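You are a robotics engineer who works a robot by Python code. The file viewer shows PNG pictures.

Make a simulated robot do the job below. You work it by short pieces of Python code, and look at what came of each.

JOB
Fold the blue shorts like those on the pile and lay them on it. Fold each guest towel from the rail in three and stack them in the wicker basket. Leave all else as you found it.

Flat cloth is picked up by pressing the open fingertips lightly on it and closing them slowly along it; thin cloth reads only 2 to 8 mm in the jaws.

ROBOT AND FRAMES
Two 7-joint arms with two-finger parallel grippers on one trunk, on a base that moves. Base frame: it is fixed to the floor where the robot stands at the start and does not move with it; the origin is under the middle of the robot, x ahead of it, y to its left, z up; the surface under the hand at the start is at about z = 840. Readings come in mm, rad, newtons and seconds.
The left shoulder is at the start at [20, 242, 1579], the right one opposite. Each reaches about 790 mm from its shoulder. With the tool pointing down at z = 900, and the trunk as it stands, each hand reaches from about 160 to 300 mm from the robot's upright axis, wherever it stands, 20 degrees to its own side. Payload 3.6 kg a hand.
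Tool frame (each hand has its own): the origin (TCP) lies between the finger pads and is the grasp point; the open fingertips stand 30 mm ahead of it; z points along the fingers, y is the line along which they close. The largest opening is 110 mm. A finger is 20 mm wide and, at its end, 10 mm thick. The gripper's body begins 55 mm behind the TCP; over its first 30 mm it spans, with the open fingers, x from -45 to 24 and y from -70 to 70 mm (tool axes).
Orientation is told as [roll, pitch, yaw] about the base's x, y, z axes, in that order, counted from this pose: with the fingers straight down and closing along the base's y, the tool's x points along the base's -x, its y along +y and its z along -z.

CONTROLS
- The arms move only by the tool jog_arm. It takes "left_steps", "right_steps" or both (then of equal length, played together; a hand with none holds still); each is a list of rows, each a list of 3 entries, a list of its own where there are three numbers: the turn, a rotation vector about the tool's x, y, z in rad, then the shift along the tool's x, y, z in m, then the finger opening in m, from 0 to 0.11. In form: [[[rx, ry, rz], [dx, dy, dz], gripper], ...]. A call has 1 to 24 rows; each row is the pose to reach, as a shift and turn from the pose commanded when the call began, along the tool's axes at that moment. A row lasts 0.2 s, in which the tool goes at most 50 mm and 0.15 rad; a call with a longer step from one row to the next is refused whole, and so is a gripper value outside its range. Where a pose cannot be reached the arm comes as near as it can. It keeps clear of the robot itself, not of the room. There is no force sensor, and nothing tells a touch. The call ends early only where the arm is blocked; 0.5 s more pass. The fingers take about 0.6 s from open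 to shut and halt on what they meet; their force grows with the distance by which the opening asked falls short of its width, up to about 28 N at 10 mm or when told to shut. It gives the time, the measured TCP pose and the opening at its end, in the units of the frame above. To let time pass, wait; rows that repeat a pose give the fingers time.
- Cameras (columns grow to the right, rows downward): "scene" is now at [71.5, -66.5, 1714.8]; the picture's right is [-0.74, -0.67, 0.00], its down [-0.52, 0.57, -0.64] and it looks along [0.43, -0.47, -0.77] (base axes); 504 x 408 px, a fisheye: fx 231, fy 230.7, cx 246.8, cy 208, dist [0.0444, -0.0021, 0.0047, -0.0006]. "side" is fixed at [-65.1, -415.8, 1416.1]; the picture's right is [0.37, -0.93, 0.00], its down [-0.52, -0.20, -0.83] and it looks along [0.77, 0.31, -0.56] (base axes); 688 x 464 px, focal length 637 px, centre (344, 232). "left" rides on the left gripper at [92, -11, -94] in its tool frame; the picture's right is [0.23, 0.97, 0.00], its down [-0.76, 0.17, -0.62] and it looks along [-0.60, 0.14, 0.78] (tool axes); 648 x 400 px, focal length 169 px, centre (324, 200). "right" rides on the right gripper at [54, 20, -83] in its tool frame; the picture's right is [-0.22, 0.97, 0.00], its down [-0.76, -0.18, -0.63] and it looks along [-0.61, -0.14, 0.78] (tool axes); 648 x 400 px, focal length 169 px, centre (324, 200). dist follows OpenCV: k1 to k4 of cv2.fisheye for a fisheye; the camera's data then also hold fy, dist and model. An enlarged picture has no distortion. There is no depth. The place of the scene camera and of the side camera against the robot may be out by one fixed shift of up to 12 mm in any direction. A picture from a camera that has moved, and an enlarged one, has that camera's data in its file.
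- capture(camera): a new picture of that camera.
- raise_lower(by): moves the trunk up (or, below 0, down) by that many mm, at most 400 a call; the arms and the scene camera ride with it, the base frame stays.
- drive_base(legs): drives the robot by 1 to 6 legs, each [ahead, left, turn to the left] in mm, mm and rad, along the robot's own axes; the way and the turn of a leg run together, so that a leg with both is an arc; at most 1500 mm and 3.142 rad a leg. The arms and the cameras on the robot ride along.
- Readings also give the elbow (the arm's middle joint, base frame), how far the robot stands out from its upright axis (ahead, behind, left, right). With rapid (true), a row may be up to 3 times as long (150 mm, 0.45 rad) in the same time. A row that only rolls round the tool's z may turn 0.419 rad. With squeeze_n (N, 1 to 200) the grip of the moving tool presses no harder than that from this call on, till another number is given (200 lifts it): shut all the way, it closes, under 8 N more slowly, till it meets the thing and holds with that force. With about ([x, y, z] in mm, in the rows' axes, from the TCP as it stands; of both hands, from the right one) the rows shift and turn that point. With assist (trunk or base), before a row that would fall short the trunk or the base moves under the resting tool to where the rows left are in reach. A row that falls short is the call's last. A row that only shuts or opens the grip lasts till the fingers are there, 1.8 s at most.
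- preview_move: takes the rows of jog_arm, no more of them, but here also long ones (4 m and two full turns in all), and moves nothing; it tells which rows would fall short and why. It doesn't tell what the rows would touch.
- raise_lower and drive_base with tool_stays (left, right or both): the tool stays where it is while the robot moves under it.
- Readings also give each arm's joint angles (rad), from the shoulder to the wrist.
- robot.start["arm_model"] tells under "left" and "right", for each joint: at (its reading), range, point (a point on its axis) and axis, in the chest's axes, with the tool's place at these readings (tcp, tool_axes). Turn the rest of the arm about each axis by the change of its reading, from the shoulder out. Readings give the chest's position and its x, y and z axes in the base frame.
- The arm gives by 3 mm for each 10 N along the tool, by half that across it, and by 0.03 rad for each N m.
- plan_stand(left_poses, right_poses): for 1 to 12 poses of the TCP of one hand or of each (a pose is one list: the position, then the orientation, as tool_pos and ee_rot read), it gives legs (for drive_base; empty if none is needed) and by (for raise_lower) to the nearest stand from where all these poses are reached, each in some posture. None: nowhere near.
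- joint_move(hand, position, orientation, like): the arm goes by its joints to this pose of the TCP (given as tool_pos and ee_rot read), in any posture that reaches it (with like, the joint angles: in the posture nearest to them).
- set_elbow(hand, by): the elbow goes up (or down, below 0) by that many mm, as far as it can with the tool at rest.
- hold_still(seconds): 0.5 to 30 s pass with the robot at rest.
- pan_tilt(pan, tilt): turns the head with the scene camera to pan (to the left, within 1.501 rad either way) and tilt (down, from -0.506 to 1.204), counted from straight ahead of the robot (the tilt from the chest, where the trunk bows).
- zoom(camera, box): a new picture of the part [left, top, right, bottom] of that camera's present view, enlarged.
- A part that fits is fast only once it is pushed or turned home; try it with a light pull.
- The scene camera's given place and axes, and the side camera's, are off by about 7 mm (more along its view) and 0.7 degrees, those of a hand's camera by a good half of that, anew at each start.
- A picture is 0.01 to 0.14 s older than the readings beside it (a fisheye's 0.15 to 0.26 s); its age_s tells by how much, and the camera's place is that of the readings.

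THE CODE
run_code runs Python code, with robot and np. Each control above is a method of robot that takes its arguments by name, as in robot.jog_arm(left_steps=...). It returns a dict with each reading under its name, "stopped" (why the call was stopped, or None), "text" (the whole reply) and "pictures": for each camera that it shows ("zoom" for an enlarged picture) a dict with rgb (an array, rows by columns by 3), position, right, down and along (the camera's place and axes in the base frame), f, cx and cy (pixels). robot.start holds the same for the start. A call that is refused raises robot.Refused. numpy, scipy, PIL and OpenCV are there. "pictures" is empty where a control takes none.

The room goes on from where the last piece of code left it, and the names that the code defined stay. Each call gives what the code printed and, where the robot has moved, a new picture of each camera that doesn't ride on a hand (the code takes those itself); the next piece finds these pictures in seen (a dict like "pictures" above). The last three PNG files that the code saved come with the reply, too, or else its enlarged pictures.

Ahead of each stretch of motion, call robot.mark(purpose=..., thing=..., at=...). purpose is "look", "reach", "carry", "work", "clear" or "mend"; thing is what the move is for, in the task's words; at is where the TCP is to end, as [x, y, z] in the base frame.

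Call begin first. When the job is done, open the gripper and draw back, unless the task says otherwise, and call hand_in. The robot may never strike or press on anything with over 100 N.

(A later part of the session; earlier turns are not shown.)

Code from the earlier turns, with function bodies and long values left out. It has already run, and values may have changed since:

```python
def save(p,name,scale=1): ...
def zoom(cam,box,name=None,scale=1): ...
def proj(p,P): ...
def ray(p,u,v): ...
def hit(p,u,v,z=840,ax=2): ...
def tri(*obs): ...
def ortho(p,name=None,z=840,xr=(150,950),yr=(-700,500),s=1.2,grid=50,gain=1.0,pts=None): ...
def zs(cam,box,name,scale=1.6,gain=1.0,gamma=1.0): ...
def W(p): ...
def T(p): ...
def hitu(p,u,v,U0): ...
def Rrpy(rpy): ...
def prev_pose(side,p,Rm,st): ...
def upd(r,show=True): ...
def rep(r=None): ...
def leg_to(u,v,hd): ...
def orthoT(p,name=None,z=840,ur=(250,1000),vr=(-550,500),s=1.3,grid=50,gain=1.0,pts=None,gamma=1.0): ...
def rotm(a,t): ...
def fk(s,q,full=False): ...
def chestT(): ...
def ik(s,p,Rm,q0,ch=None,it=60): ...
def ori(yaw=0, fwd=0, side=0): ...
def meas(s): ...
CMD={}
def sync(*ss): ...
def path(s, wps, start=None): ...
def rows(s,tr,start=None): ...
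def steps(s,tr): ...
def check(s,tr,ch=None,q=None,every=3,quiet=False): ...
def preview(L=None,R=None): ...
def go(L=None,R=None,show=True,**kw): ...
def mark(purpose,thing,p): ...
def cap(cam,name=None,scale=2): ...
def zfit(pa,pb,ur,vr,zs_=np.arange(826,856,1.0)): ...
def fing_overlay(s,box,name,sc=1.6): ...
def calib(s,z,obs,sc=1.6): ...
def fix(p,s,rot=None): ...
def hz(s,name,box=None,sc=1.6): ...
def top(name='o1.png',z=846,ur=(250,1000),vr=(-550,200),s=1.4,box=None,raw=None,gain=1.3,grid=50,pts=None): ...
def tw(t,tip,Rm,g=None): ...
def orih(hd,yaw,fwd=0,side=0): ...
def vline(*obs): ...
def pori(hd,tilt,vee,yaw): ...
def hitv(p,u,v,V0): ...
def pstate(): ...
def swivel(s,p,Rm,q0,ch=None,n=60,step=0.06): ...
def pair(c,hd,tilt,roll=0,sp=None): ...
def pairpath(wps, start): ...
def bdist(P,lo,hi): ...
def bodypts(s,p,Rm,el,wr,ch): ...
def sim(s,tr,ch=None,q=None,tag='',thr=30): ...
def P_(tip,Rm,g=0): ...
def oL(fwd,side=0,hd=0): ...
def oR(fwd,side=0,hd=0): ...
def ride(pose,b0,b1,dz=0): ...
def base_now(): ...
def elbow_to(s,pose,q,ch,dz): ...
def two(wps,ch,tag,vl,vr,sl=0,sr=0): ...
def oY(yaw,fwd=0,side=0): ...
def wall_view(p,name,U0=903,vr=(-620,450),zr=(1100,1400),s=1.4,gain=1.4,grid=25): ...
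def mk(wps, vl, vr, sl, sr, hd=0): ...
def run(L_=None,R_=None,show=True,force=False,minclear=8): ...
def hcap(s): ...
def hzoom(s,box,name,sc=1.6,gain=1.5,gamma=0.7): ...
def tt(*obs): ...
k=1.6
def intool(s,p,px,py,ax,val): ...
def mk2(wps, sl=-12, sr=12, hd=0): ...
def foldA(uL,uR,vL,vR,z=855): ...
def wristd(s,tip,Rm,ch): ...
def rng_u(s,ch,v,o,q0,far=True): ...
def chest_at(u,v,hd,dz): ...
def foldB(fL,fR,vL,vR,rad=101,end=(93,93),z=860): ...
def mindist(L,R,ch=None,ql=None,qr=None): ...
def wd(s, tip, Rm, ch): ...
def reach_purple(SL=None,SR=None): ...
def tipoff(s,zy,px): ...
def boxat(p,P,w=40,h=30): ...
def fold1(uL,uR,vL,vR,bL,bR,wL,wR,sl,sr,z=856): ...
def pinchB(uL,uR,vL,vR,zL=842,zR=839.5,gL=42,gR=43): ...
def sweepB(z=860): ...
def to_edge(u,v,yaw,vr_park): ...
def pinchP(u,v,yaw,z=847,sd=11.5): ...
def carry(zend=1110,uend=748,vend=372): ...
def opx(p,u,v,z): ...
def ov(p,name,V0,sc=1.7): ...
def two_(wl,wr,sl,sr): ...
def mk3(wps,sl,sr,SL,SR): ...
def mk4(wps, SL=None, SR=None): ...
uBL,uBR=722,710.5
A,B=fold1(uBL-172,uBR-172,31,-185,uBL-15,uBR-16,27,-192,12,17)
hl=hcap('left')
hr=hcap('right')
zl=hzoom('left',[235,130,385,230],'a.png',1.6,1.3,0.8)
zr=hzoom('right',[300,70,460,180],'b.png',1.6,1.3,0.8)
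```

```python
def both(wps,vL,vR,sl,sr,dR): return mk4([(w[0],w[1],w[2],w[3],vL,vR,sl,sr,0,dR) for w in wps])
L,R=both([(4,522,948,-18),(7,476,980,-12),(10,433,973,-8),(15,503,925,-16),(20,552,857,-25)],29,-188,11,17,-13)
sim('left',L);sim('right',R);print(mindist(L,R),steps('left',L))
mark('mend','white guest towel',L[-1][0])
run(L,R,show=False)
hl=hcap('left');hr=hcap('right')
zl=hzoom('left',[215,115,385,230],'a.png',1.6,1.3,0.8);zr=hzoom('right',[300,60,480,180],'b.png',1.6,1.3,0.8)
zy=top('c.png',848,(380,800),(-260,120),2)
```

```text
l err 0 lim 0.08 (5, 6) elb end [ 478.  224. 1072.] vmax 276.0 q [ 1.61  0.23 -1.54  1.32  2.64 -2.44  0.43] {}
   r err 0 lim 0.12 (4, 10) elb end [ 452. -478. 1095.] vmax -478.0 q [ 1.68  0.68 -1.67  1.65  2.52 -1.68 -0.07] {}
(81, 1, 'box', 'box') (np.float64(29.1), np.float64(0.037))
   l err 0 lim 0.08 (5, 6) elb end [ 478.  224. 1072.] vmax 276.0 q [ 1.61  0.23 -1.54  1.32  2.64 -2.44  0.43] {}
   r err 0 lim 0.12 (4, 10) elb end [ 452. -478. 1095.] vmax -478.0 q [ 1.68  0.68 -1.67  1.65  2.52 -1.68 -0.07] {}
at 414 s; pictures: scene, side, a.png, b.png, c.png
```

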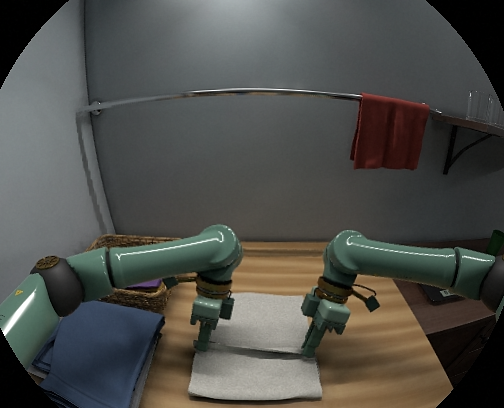

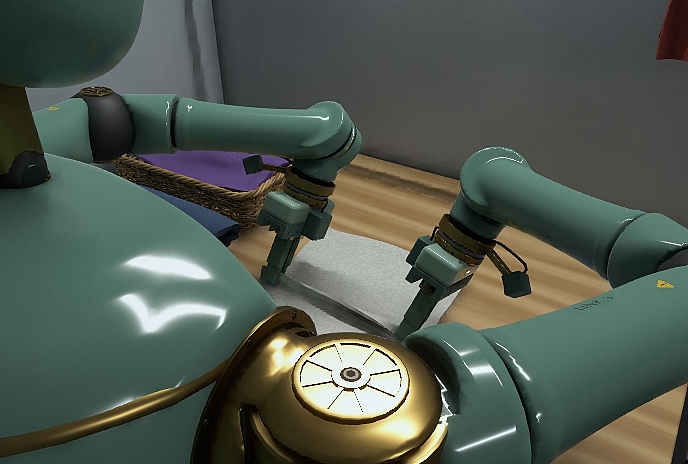

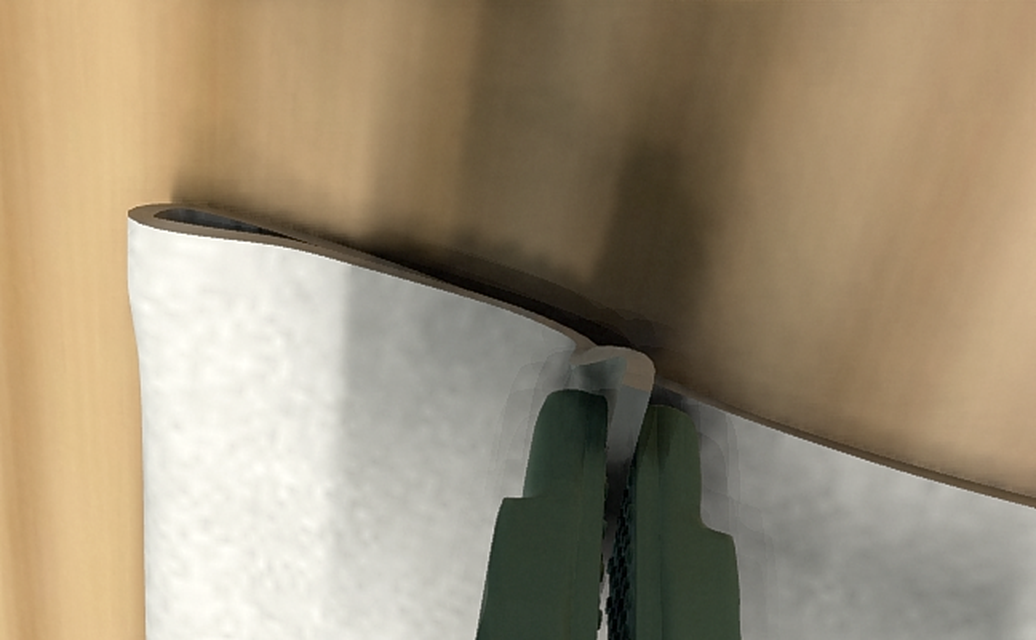

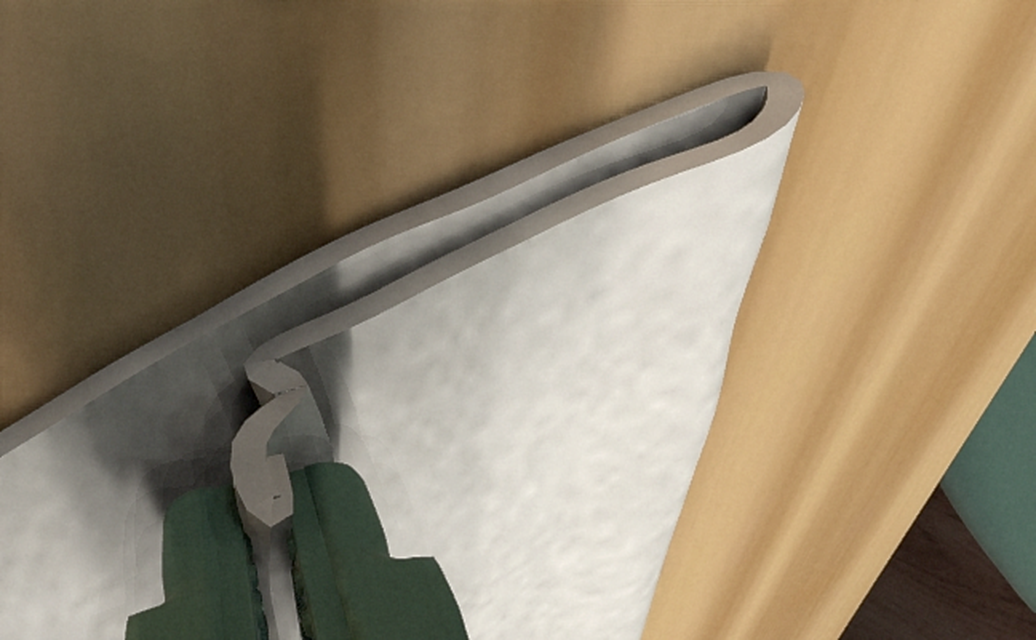

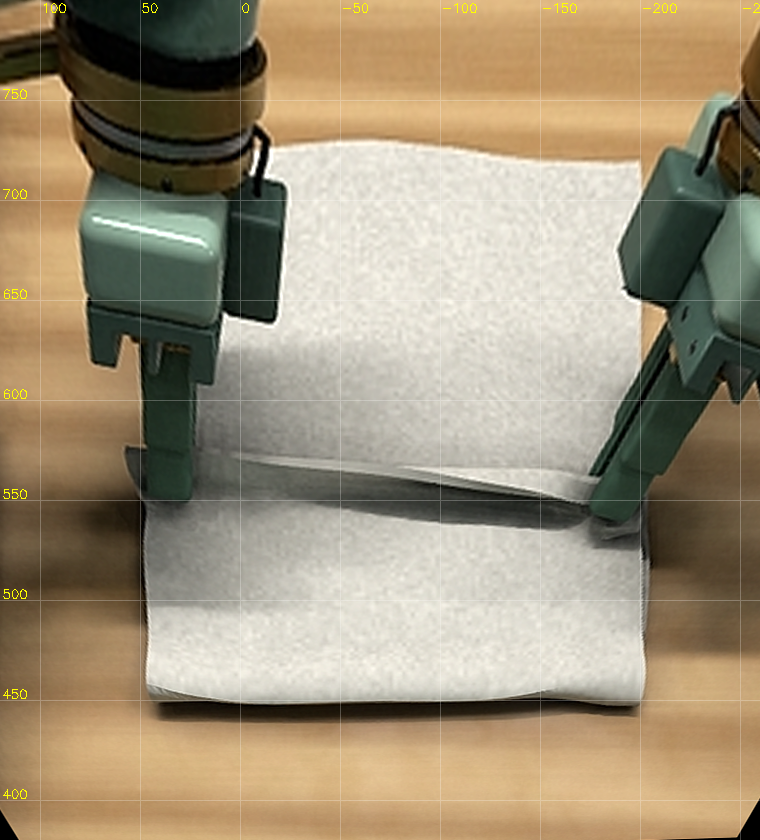

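```python
print(T(hit(zl,128/k,214/k,851)),T(hit(zr,803/k,92/k,851)))
orthoT(hl,'a.png',845,(400,800),(-100,120),2.2,50,1.0);orthoT(hr,'b.png',845,(400,800),(-260,-40),2.2,50,1.0)
```

```text
[442.2  34.6 851. ] [ 449.3 -206.7  851. ]
at 414 s; pictures: a.png, b.png
```

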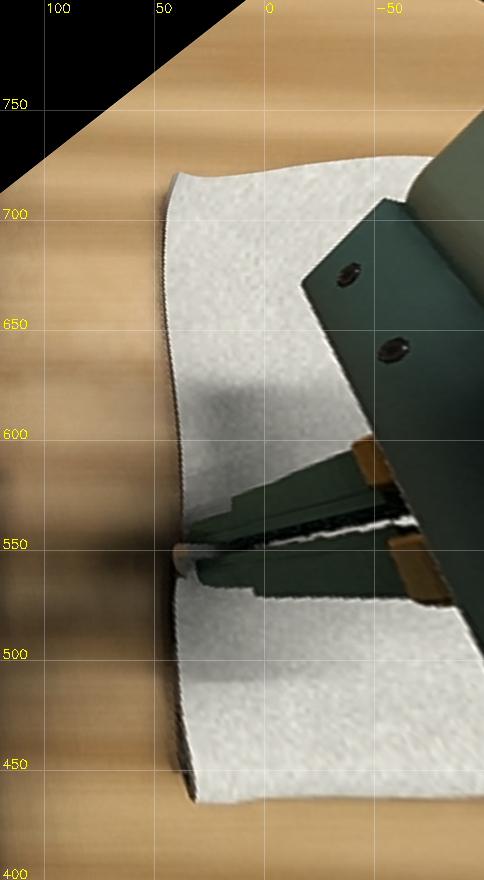

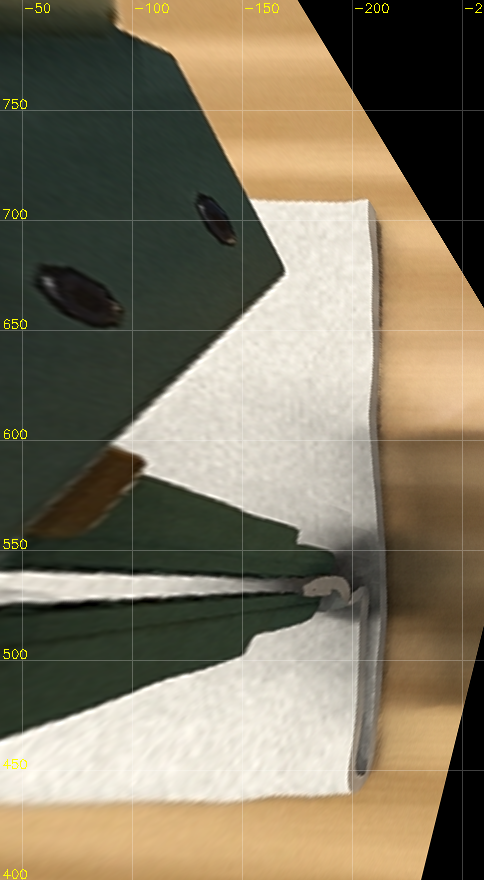

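```python
uBL,uBR=721,709
B=[]
for s,o,sd,b,w in (('left',oL,11,uBL-15,27),('right',oR,17,uBR-16,-193)):
    t0=CMD[s][0]+30*CMD[s][1][:,2];u,v=t0[:2];pull=5 if s=='left' else 11
    B.append(path(s,[tw(2,[u+pull,v,858],o(-25,sd),0),tw(5,[u+pull+11,v,863],o(-24,sd*.9),22),tw(8,[u+pull+52,v*.7+w*.3,877],o(-17,sd*.65),34),tw(14,[b,w,865],o(-2,0),42)]))
mark('reach','white guest towel',B[0][-1][0])
run(*B,show=False)
hl=hcap('left');hr=hcap('right')
orthoT(hl,'a.png',845,(400,800),(-100,120),2.2,50,1.0);orthoT(hr,'b.png',845,(400,800),(-260,-40),2.2,50,1.0)
zy=top('c.png',848,(380,800),(-260,120),2)
```

```text
l err 0 lim 0.22 (5, 2) elb end [ 478.  193. 1058.] vmax 222.0 q [ 1.53  0.13 -1.18  0.94  1.93 -2.15 -0.11] {}
   r err 0 lim 0.31 (5, 4) elb end [ 492. -387. 1136.] vmax -387.0 q [ 1.85  0.36 -1.83  1.2   2.25 -1.68 -0.22] {}
at 418 s; pictures: scene, side, a.png, b.png, c.png
```

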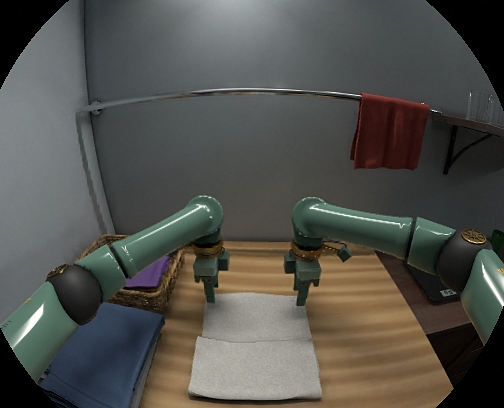

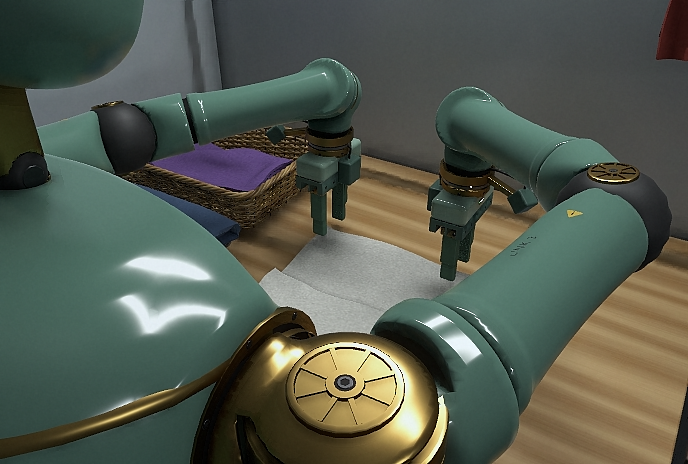

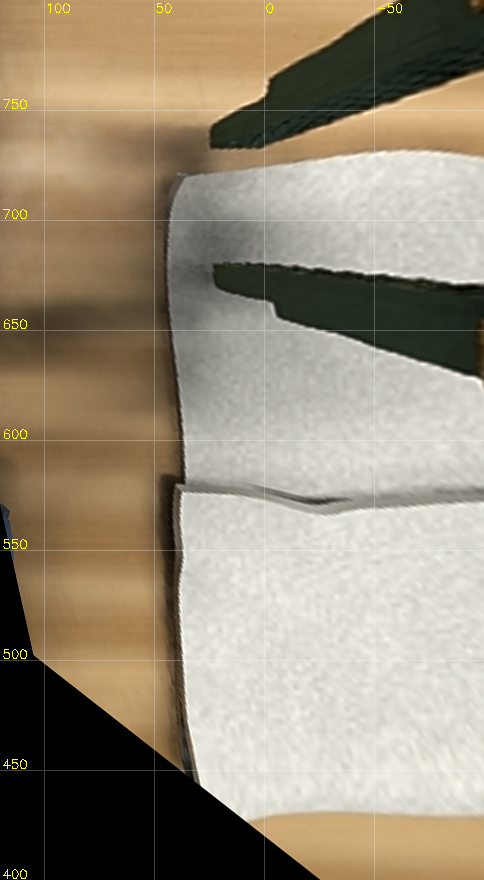

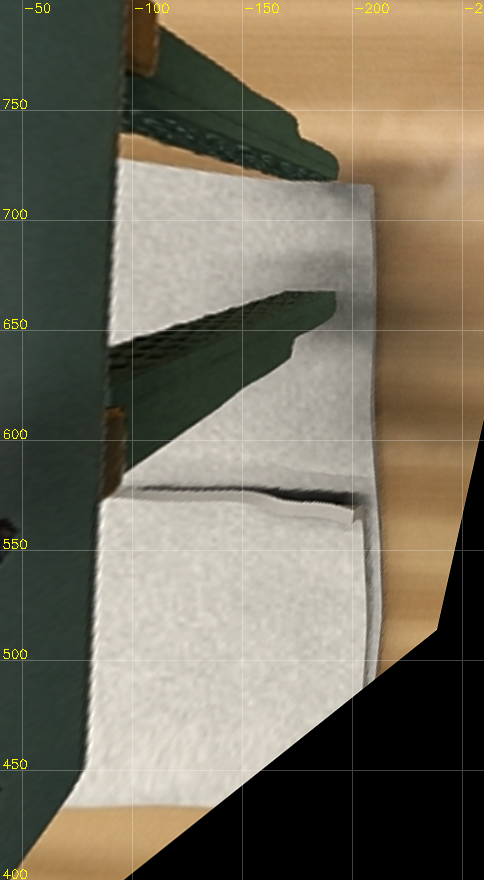

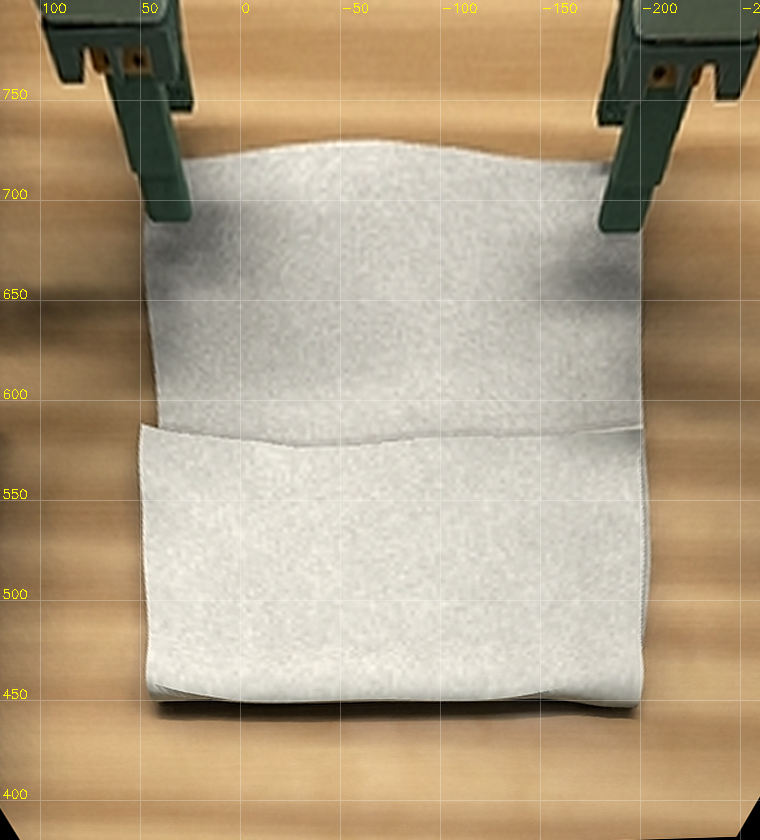

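```python
mark('reach','white guest towel',[705,27,872])
ok=pinchB(706,701.5,27,-193);print(ok)
zl=hz('left','a.png');zr=hz('right','b.png')
```

```text
l err 0 lim 0.53 (2, 4) elb end [ 478.  193. 1055.] vmax 197.0 q [ 1.53  0.13 -1.27  0.91  1.93 -2.04 -0.18] {'br': (16, 'cam', 4)}
   r err 0 lim 0.66 (5, 1) elb end [ 494. -378. 1109.] vmax -378.0 q [ 1.75  0.34 -1.74  1.11  2.18 -1.71 -0.25] {}
defl {'left': np.float64(1.928553352544327), 'right': np.float64(0.928553352544327)}
   l err 0 lim 0.53 (2, 1) elb end [ 475.  211. 1051.] vmax 211.0 q [ 1.52  0.19 -1.28  1.05  1.95 -2.05 -0.09] {'br': (16, 'cam', 1)}
   r err 0 lim 0.69 (5, 1) elb end [ 490. -393. 1110.] vmax -379.0 q [ 1.75  0.39 -1.75  1.24  2.15 -1.69 -0.18] {}
t 420.8 base [ 85.7 -72. ] 1.7 chest [ 160.8  -71.1 1126.8] pitch 11.9 out [670.0, 310.0, 350.0, 400.0]
  left [691.6  27.  875. ] z [-0.04 -0.   -1.  ] y [ 1.   -0.   -0.04] open 5.8 elbow [ 475.8  212.  1051.9] q [ 1.52  0.19 -1.28  1.06  1.96 -2.06 -0.09]
  right [ 686.6 -190.9  871.7] z [-0.03  0.   -1.  ] y [-1.    0.    0.03] open 5.7 elbow [ 490.1 -392.8 1110.9] q [ 1.76  0.38 -1.74  1.24  2.15 -1.69 -0.18]
True
at 421 s; pictures: scene, side, a.png, b.png
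```

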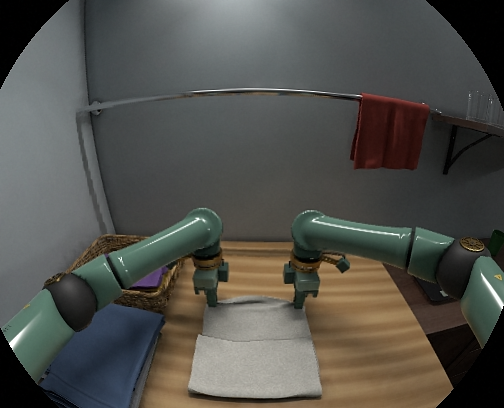

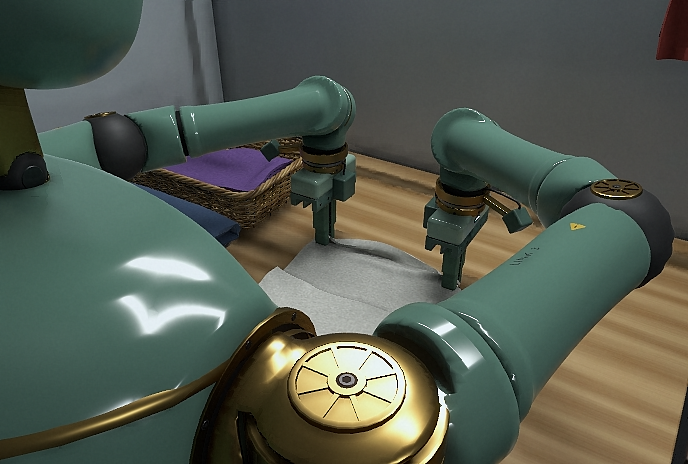

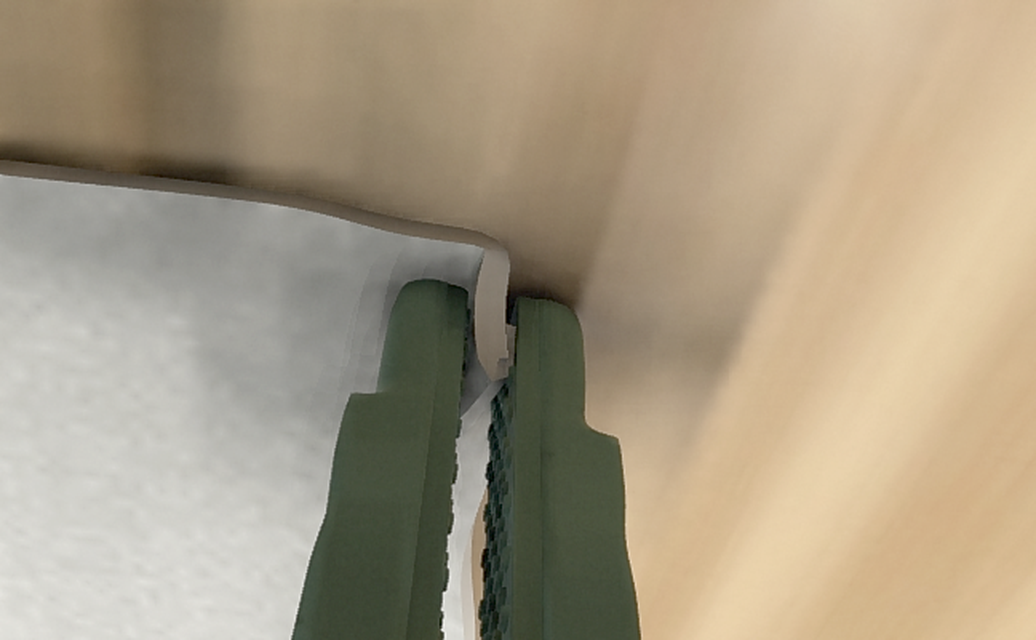

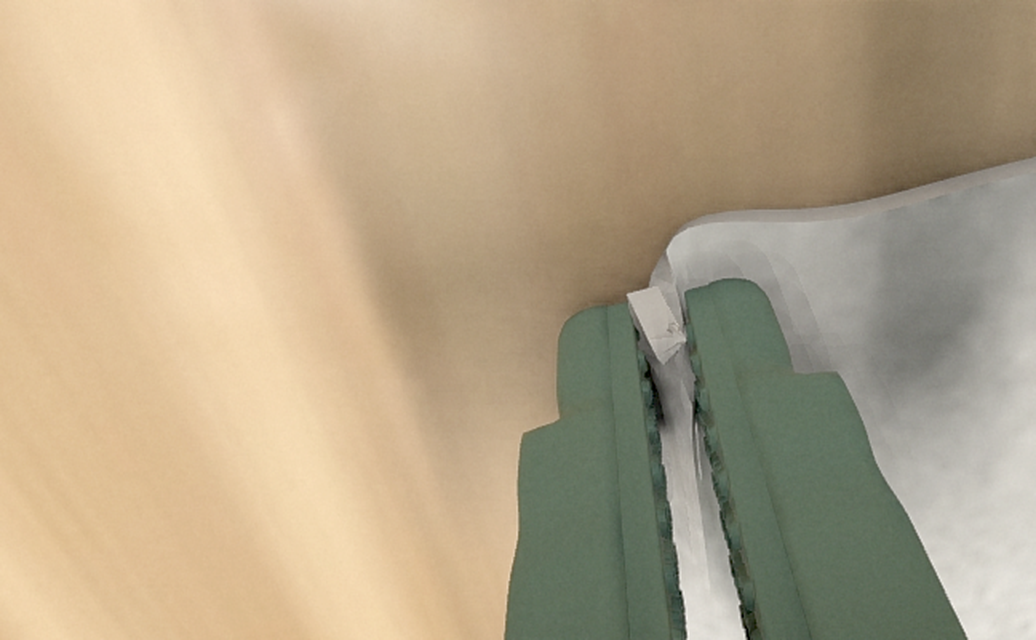

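```python
hl=hcap('left');hr=hcap('right')
orthoT(hl,'a.png',847,(400,800),(-100,120),2.2,50,1.0);orthoT(hr,'b.png',847,(400,800),(-260,-40),2.2,50,1.0)
zy=top('c.png',848,(380,800),(-260,120),2)
```

```text
at 421 s; pictures: a.png, b.png, c.png
```

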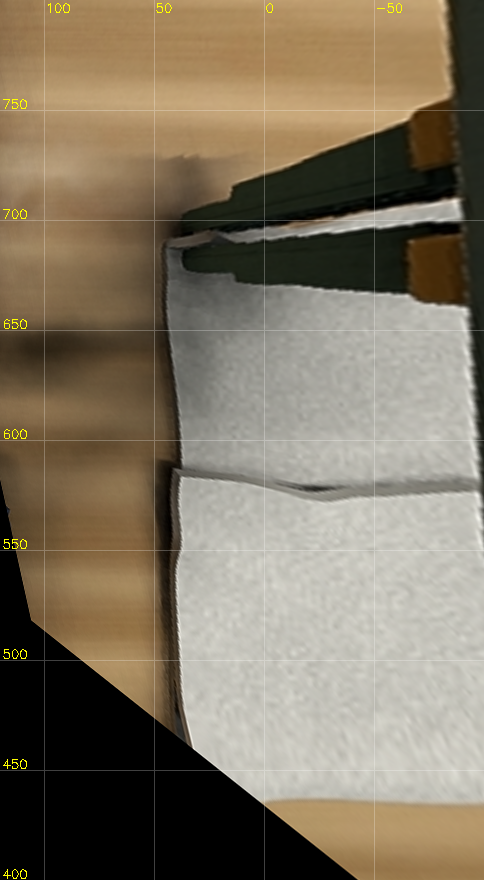

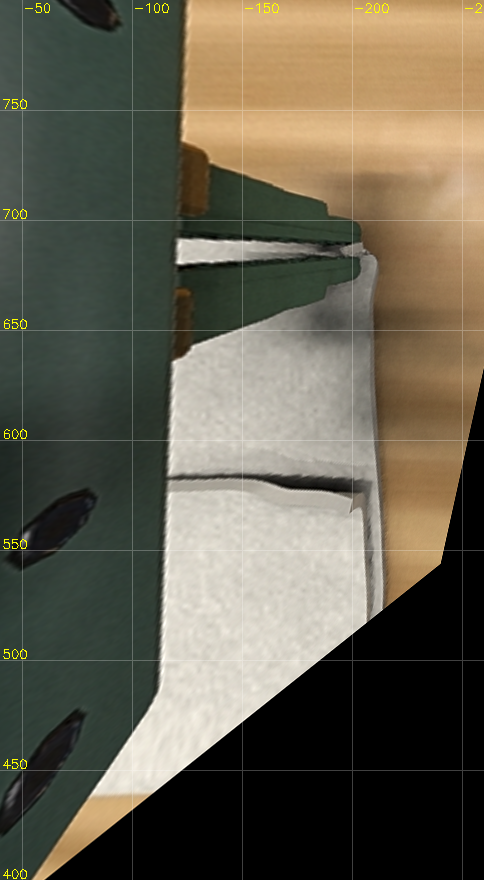

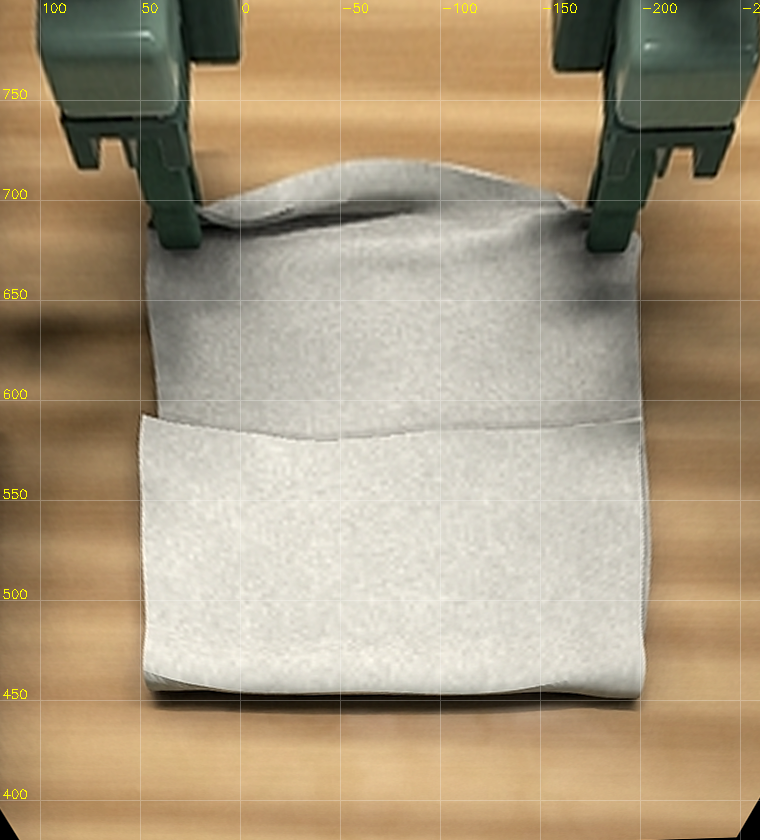

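```python
L,R=foldB(595,591,27,-193,95,(94,93),861)
mark('work','white guest towel',L[-1][0])
run(L,R,show=False)
zl=hzoom('left',[235,110,440,240],'a.png',1.6,1.1,0.9);zr=hzoom('right',[215,75,420,205],'b.png',1.6,1.1,0.9)
zy=top('c.png',852,(380,800),(-260,120),2)
```

```text
l err 0 lim 0.18 (4, 15) elb end [ 440.  315. 1046.] vmax 315.0 q [ 1.5   0.54 -1.53  2.33  1.68 -2.13  0.86] {'br': (27, 'cam', 1)}
   r err 0 lim 0.08 (4, 15) elb end [ 458. -469. 1141.] vmax -396.0 q [ 1.88  0.65 -1.92  2.43  1.56 -1.72  0.85] {}
at 425 s; pictures: scene, side, a.png, b.png, c.png
```

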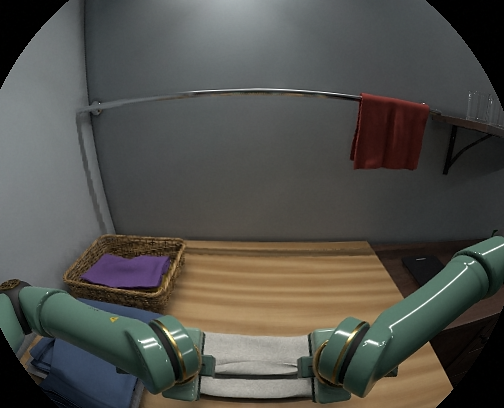

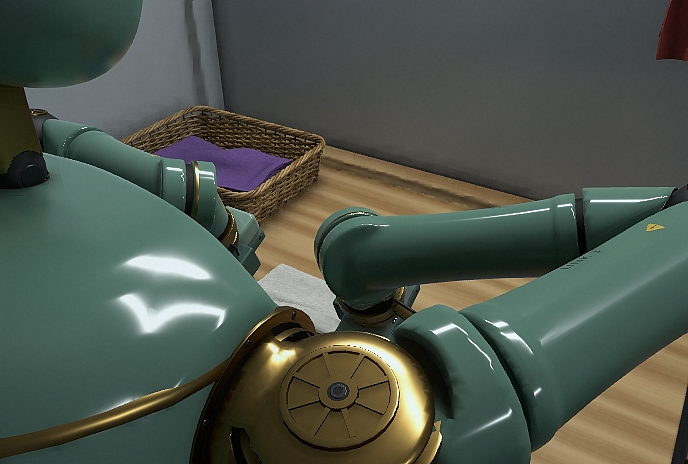

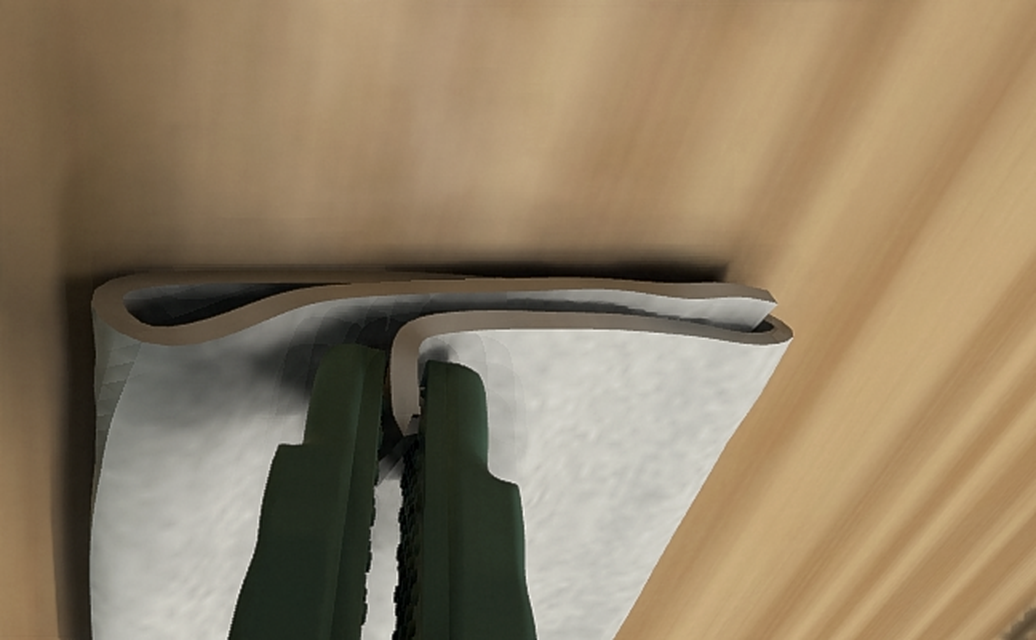

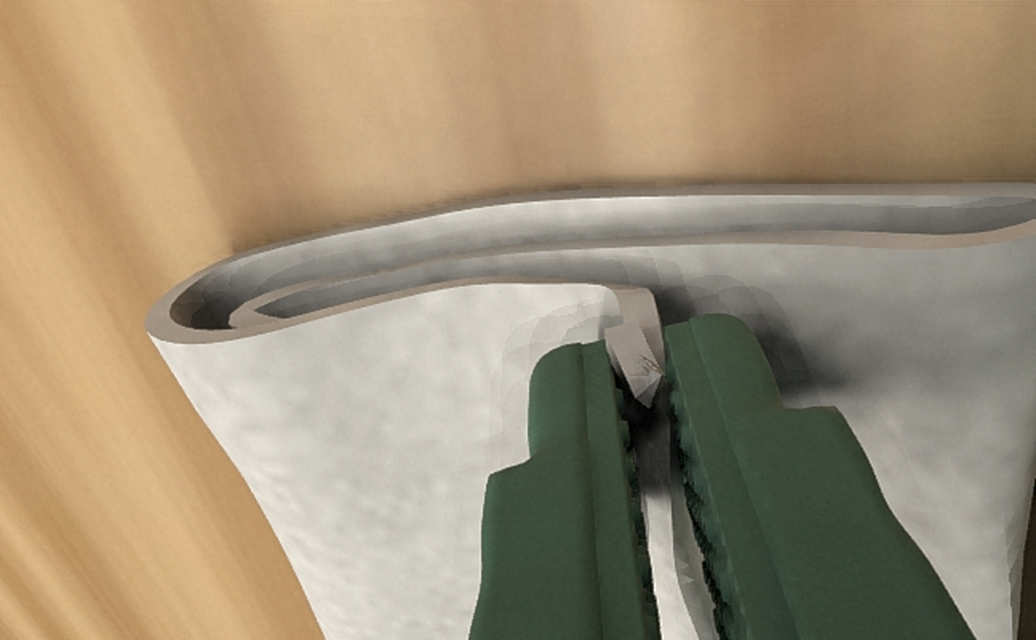

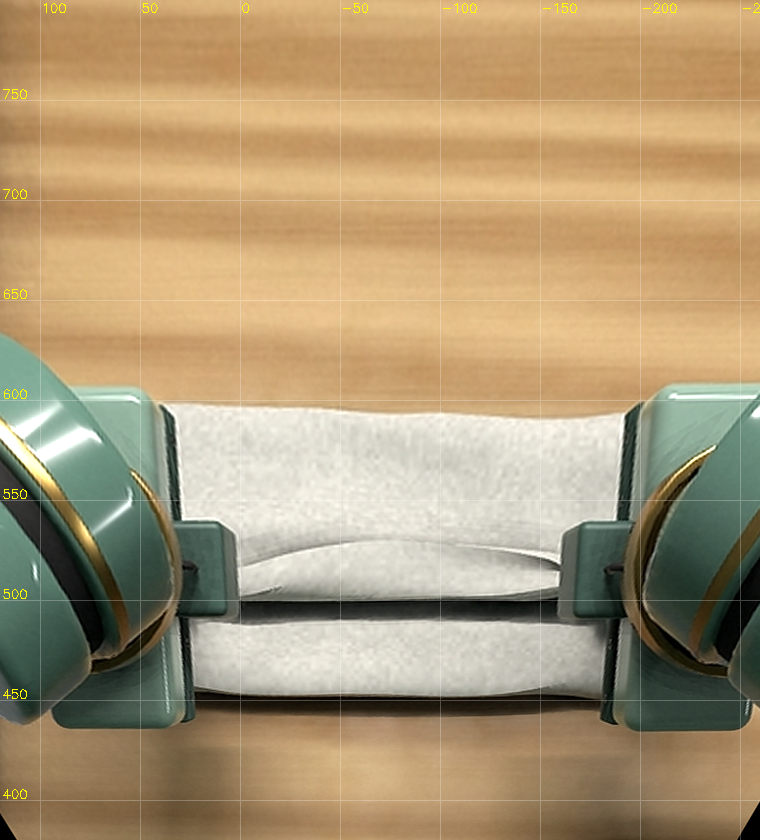

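```python
L,R=sweepB(861)
mark('work','white guest towel',L[-1][0])
run(L,R,show=False)
hl=hcap('left');hr=hcap('right')
zl=hzoom('left',[260,110,500,260],'a.png',1.6,1.1,0.9);zr=hzoom('right',[150,75,390,225],'b.png',1.6,1.1,0.9)
zy=top('c.png',852,(380,700),(-260,120),2.4)
```

```text
l err 0 lim 0.2 (4, 1) elb end [ 444.  317. 1065.] vmax 317.0 q [ 1.56  0.55 -1.5   2.3   2.09 -2.05  0.82] {}
   r err 0 lim 0.1 (4, 1) elb end [ 456. -469. 1161.] vmax -468.0 q [ 1.95  0.65 -1.91  2.39  1.96 -1.56  0.65] {}
at 427 s; pictures: scene, side, a.png, b.png, c.png
```

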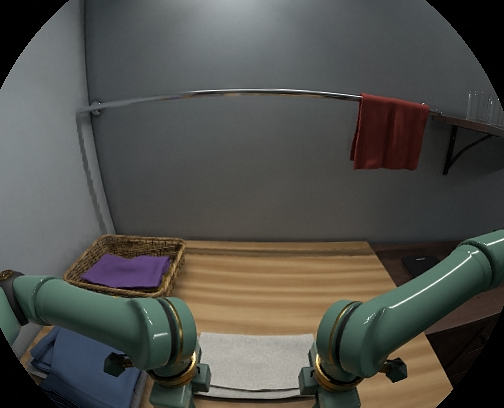

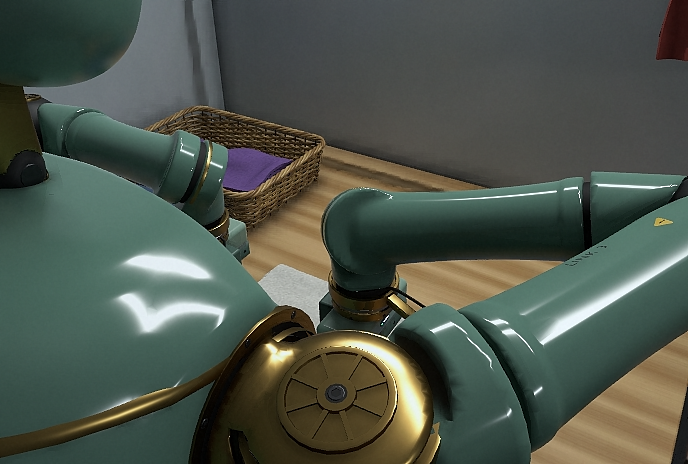

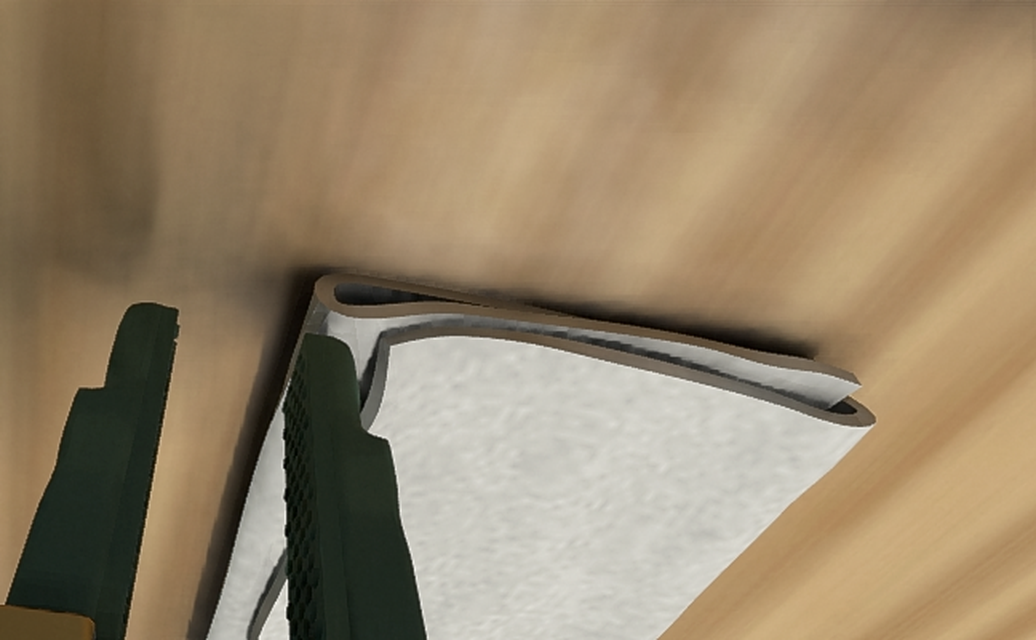

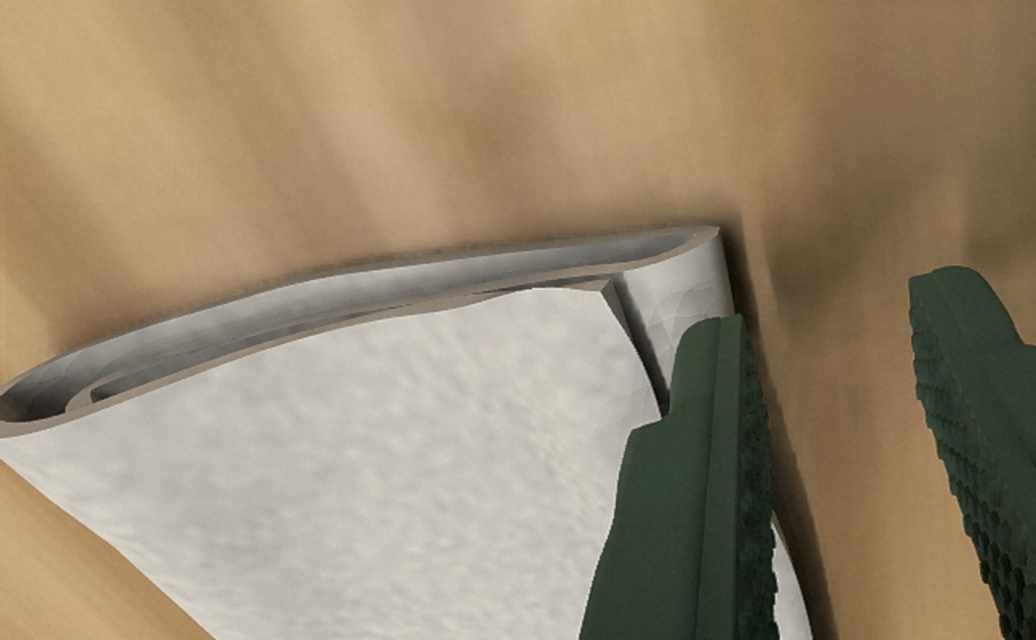

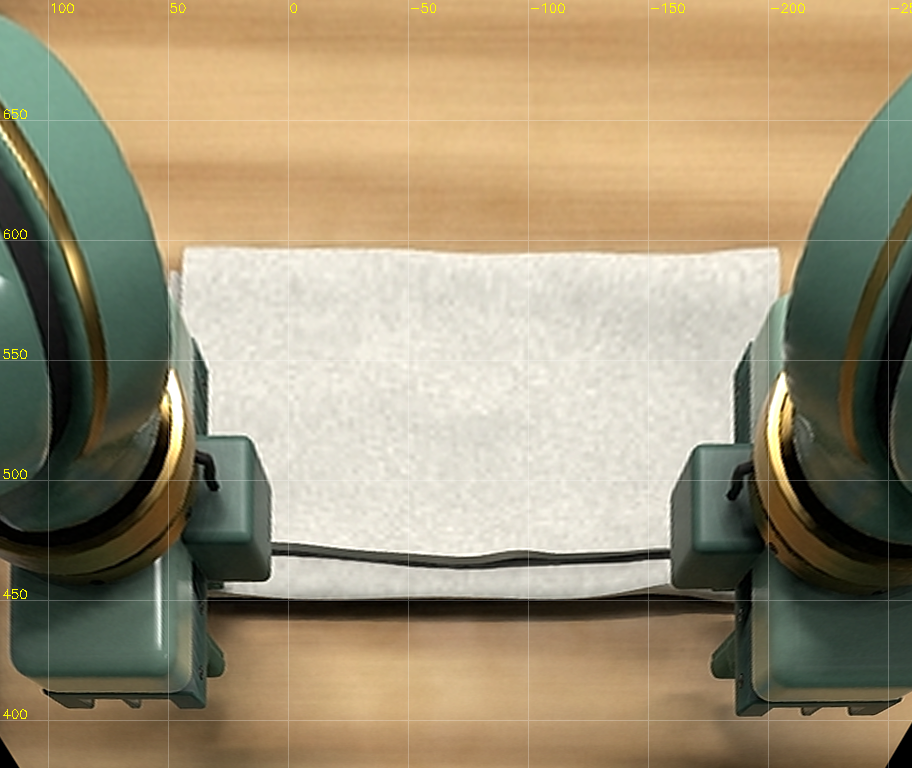

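```python
zy=top('a.png',885,(620,900),(110,470),2.6)
def tipof(s): return CMD[s][0]+30*CMD[s][1][:,2]
def to_ends(uL,vL,uR,vR,f=0):
    a,b=tipof('left'),tipof('right')
    L=path('left',[tw(4,[a[0]+14,a[1],892],ori(-70,0,-2),28),tw(10,[a[0]*.2+uL*.8,vL,896],ori(-24,f*.7,-8),42),tw(14,[uL,vL,876],ori(0,f,-11),48)])
    R=path('right',[tw(4,[b[0]+14,b[1],890],ori(70,0,2),28),tw(10,[b[0]*.2+uR*.8,vR,894],ori(24,f*.7,8),42),tw(14,[uR,vR,874],ori(0,f,11),48)])
    return L,R
L,R=to_ends(517,24,513,-193,4)
ql=sim('left',L);qr=sim('right',R);print(mindist(L,R),steps('left',L))
b0=base_now()
for bb in ((128,30,10),(128,20,11),(128,10,12),(120,20,10),(115,10,11),(110,0,11)):
  for tl,tr_,f in ((12,16,6),(15,18,8)):
    chb=chest_at(*bb,-450)
    OL=P_([752,378,985],ori(0,f,tl));OR=P_([748,198,983],ori(0,f,tr_))
    DL=P_([752,378,910],ori(0,f,tl));DR=P_([748,198,908],ori(0,f,tr_))
    L1=path('left',[tw(3,[517,8,850],ori(0,4,-10),0),tw(8,[540,20,950],ori(0,4,0),0),(18,*ride(OL,bb,b0))],list(L[-1]));R1=path('right',[tw(3,[513,-177,848],ori(0,4,10),0),tw(8,[536,-162,948],ori(0,4,12),0),(18,*ride(OR,bb,b0))],list(R[-1]))
    print(bb,tl,tr_,f,'wd',round(wd('left',[752,378,985],ori(0,f,tl),chb)),round(wd('right',[748,198,983],ori(0,f,tr_),chb)))
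    import io,contextlib
    with contextlib.redirect_stdout(io.StringIO()): q1=sim('left',L1,None,ql);q2=sim('right',R1,None,qr)
    L2=path('left',[(6,*DL)],OL);R2=path('right',[(6,*DR)],OR)
    sim('left',L2,chb,q1,thr=45);sim('right',R2,chb,q2,thr=45);print('   ',mindist(L2,R2,chb,q1,q2))
```

```text
l err 0 lim 0.22 (4, 1) elb end [ 430.  346. 1084.] vmax 346.0 q [ 1.62  0.65 -1.5   2.11  1.92 -1.69  1.93] {}
   r err 0 lim 0.12 (4, 1) elb end [ 430. -505. 1170.] vmax -471.0 q [ 2.02  0.78 -1.97  2.21  1.88 -1.28  1.8 ] {}
(69, 1, 'box', 'box') (np.float64(10.1), np.float64(0.148))
(128, 30, 10) 12 16 6 wd 558 572
   l err 0 lim 0.76 (6, 1) elb end [ 457.  429. 1114.] vmax 429.0 q [ 1.73  0.4  -1.48  1.02  1.9  -1.97  1.09] {'wall': (-13, 'upper', 6)}
   r err 0 lim 0.36 (2, 1) elb end [ 561.  -98. 1151.] vmax -97.0 q [ 1.89 -0.04 -1.84  0.88  2.26 -1.34  1.41] {'br': (42, 'body', 6)}
    (37, 1, 'body', 'body')
(128, 30, 10) 15 18 8 wd 549 562
   l err 0 lim 0.77 (6, 1) elb end [ 455.  432. 1113.] vmax 432.0 q [ 1.73  0.41 -1.49  1.08  1.85 -1.96  1.15] {'wall': (-16, 'upper', 6)}
   r err 0 lim 0.41 (2, 1) elb end [ 565. -112. 1153.] vmax -112.0 q [ 1.89  0.01 -1.84  0.97  2.2  -1.26  1.42] {'br': (40, 'body', 6)}
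    (31, 6, 'body', 'body')
(128, 20, 11) 12 16 6 wd 563 573
   l err 0 lim 0.76 (2, 1) elb end [ 453.  418. 1113.] vmax 418.0 q [ 1.73  0.37 -1.47  0.97  1.89 -1.96  1.04] {'wall': (-2, 'upper', 6)}
   r err 0 lim 0.36 (2, 1) elb end [ 563. -100. 1151.] vmax -99.0 q [ 1.89 -0.04 -1.85  0.87  2.27 -1.34  1.42] {'br': (42, 'body', 6)}
    (37, 1, 'body', 'body')
(128, 20, 11) 15 18 8 wd 554 563
   l err 0 lim 0.78 (6, 1) elb end [ 451.  422. 1112.] vmax 422.0 q [ 1.73  0.39 -1.48  1.04  1.84 -1.95  1.1 ] {'wall': (-6, 'upper', 6)}
   r err 0 lim 0.41 (2, 1) elb end [ 567. -114. 1152.] vmax -114.0 q [ 1.89  0.01 -1.84  0.96  2.2  -1.26  1.43] {'br': (40, 'body', 6)}
    (31, 6, 'body', 'body')
(128, 10, 12) 12 16 6 wd 568 575
   l err 0 lim 0.73 (2, 1) elb end [ 450.  407. 1113.] vmax 407.0 q [ 1.73  0.35 -1.46  0.92  1.88 -1.94  1.  ] {'wall': (9, 'upper', 4)}
   r err 0 lim 0.35 (2, 1) elb end [ 565. -101. 1150.] vmax -100.0 q [ 1.89 -0.05 -1.85  0.85  2.27 -1.34  1.42] {'br': (42, 'body', 6)}
    (37, 1, 'body', 'body')
(128, 10, 12) 15 18 8 wd 560 564
   l err 0 lim 0.75 (2, 1) elb end [ 447.  411. 1112.] vmax 412.0 q [ 1.73  0.36 -1.47  1.    1.82 -1.94  1.06] {'wall': (4, 'upper', 4)}
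   r err 0 lim 0.4 (2, 1) elb end [ 569. -115. 1152.] vmax -115.0 q [ 1.89  0.   -1.85  0.95  2.2  -1.26  1.44] {'br': (40, 'body', 6)}
    (31, 6, 'body', 'body')
(120, 20, 10) 12 16 6 wd 566 584
   l err 0 lim 0.76 (2, 1) elb end [ 452.  413. 1114.] vmax 413.0 q [ 1.73  0.38 -1.47  0.94  1.89 -1.95  1.02] {'wall': (2, 'upper', 4)}
   r err 0 lim 0.29 (2, 1) elb end [ 547.  -89. 1144.] vmax -86.0 q [ 1.87 -0.1  -1.83  0.75  2.29 -1.38  1.36] {'br': (42, 'body', 6)}
    (37, 1, 'body', 'body')
(120, 20, 10) 15 18 8 wd 558 574
   l err 0 lim 0.78 (2, 1) elb end [ 450.  418. 1112.] vmax 418.0 q [ 1.73  0.39 -1.48  1.01  1.83 -1.94  1.08] {'wall': (-1, 'upper', 6)}
   r err 0 lim 0.35 (2, 1) elb end [ 552. -105. 1147.] vmax -104.0 q [ 1.87 -0.05 -1.83  0.86  2.22 -1.29  1.38] {'br': (40, 'body', 6)}
    (31, 6, 'body', 'body')
(115, 10, 11) 12 16 6 wd 577 589
   l err 0 lim 0.71 (2, 1) elb end [ 447.  395. 1114.] vmax 395.0 q [ 1.73  0.32 -1.46  0.84  1.87 -1.93  0.95] {'wall': (21, 'upper', 4)}
   r err 0 lim 0.26 (2, 1) elb end [ 541.  -84. 1141.] vmax -81.0 q [ 1.86 -0.13 -1.82  0.68  2.3  -1.4   1.34] {'br': (42, 'body', 6)}
    (37, 1, 'body', 'body')
(115, 10, 11) 15 18 8 wd 568 579
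   l err 0 lim 0.73 (2, 1) elb end [ 444.  400. 1112.] vmax 401.0 q [ 1.73  0.35 -1.47  0.92  1.81 -1.92  1.01] {'wall': (15, 'upper', 4)}
   r err 0 lim 0.33 (2, 1) elb end [ 548. -102. 1144.] vmax -100.0 q [ 1.87 -0.07 -1.83  0.8   2.23 -1.3   1.36] {'br': (40, 'body', 6)}
    (31, 6, 'body', 'body')
(110, 0, 11) 12 16 6 wd 583 599
   l err 0 lim 0.69 (2, 1) elb end [ 444.  380. 1115.] vmax 380.0 q [ 1.74  0.31 -1.46  0.77  1.85 -1.91  0.89] {'wall': (36, 'upper', 4)}
   r err 0 lim 0.16 (2, 1) elb end [ 524.  -70. 1133.] vmax -61.0 q [ 1.83 -0.21 -1.81  0.51  2.32 -1.44  1.27] {'br': (42, 'body', 6)}
    (37, 1, 'body', 'body')
(110, 0, 11) 15 18 8 wd 574 589
   l err 0 lim 0.72 (2, 1) elb end [ 441.  387. 1112.] vmax 387.0 q [ 1.73  0.33 -1.47  0.86  1.8  -1.9   0.96] {'wall': (28, 'upper', 4)}
   r err 0 lim 0.26 (2, 1) elb end [ 535.  -93. 1138.] vmax -90.0 q [ 1.85 -0.13 -1.81  0.68  2.25 -1.33  1.31] {'br': (40, 'body', 6)}
    (31, 6, 'body', 'body')
at 427 s; pictures: a.png
```

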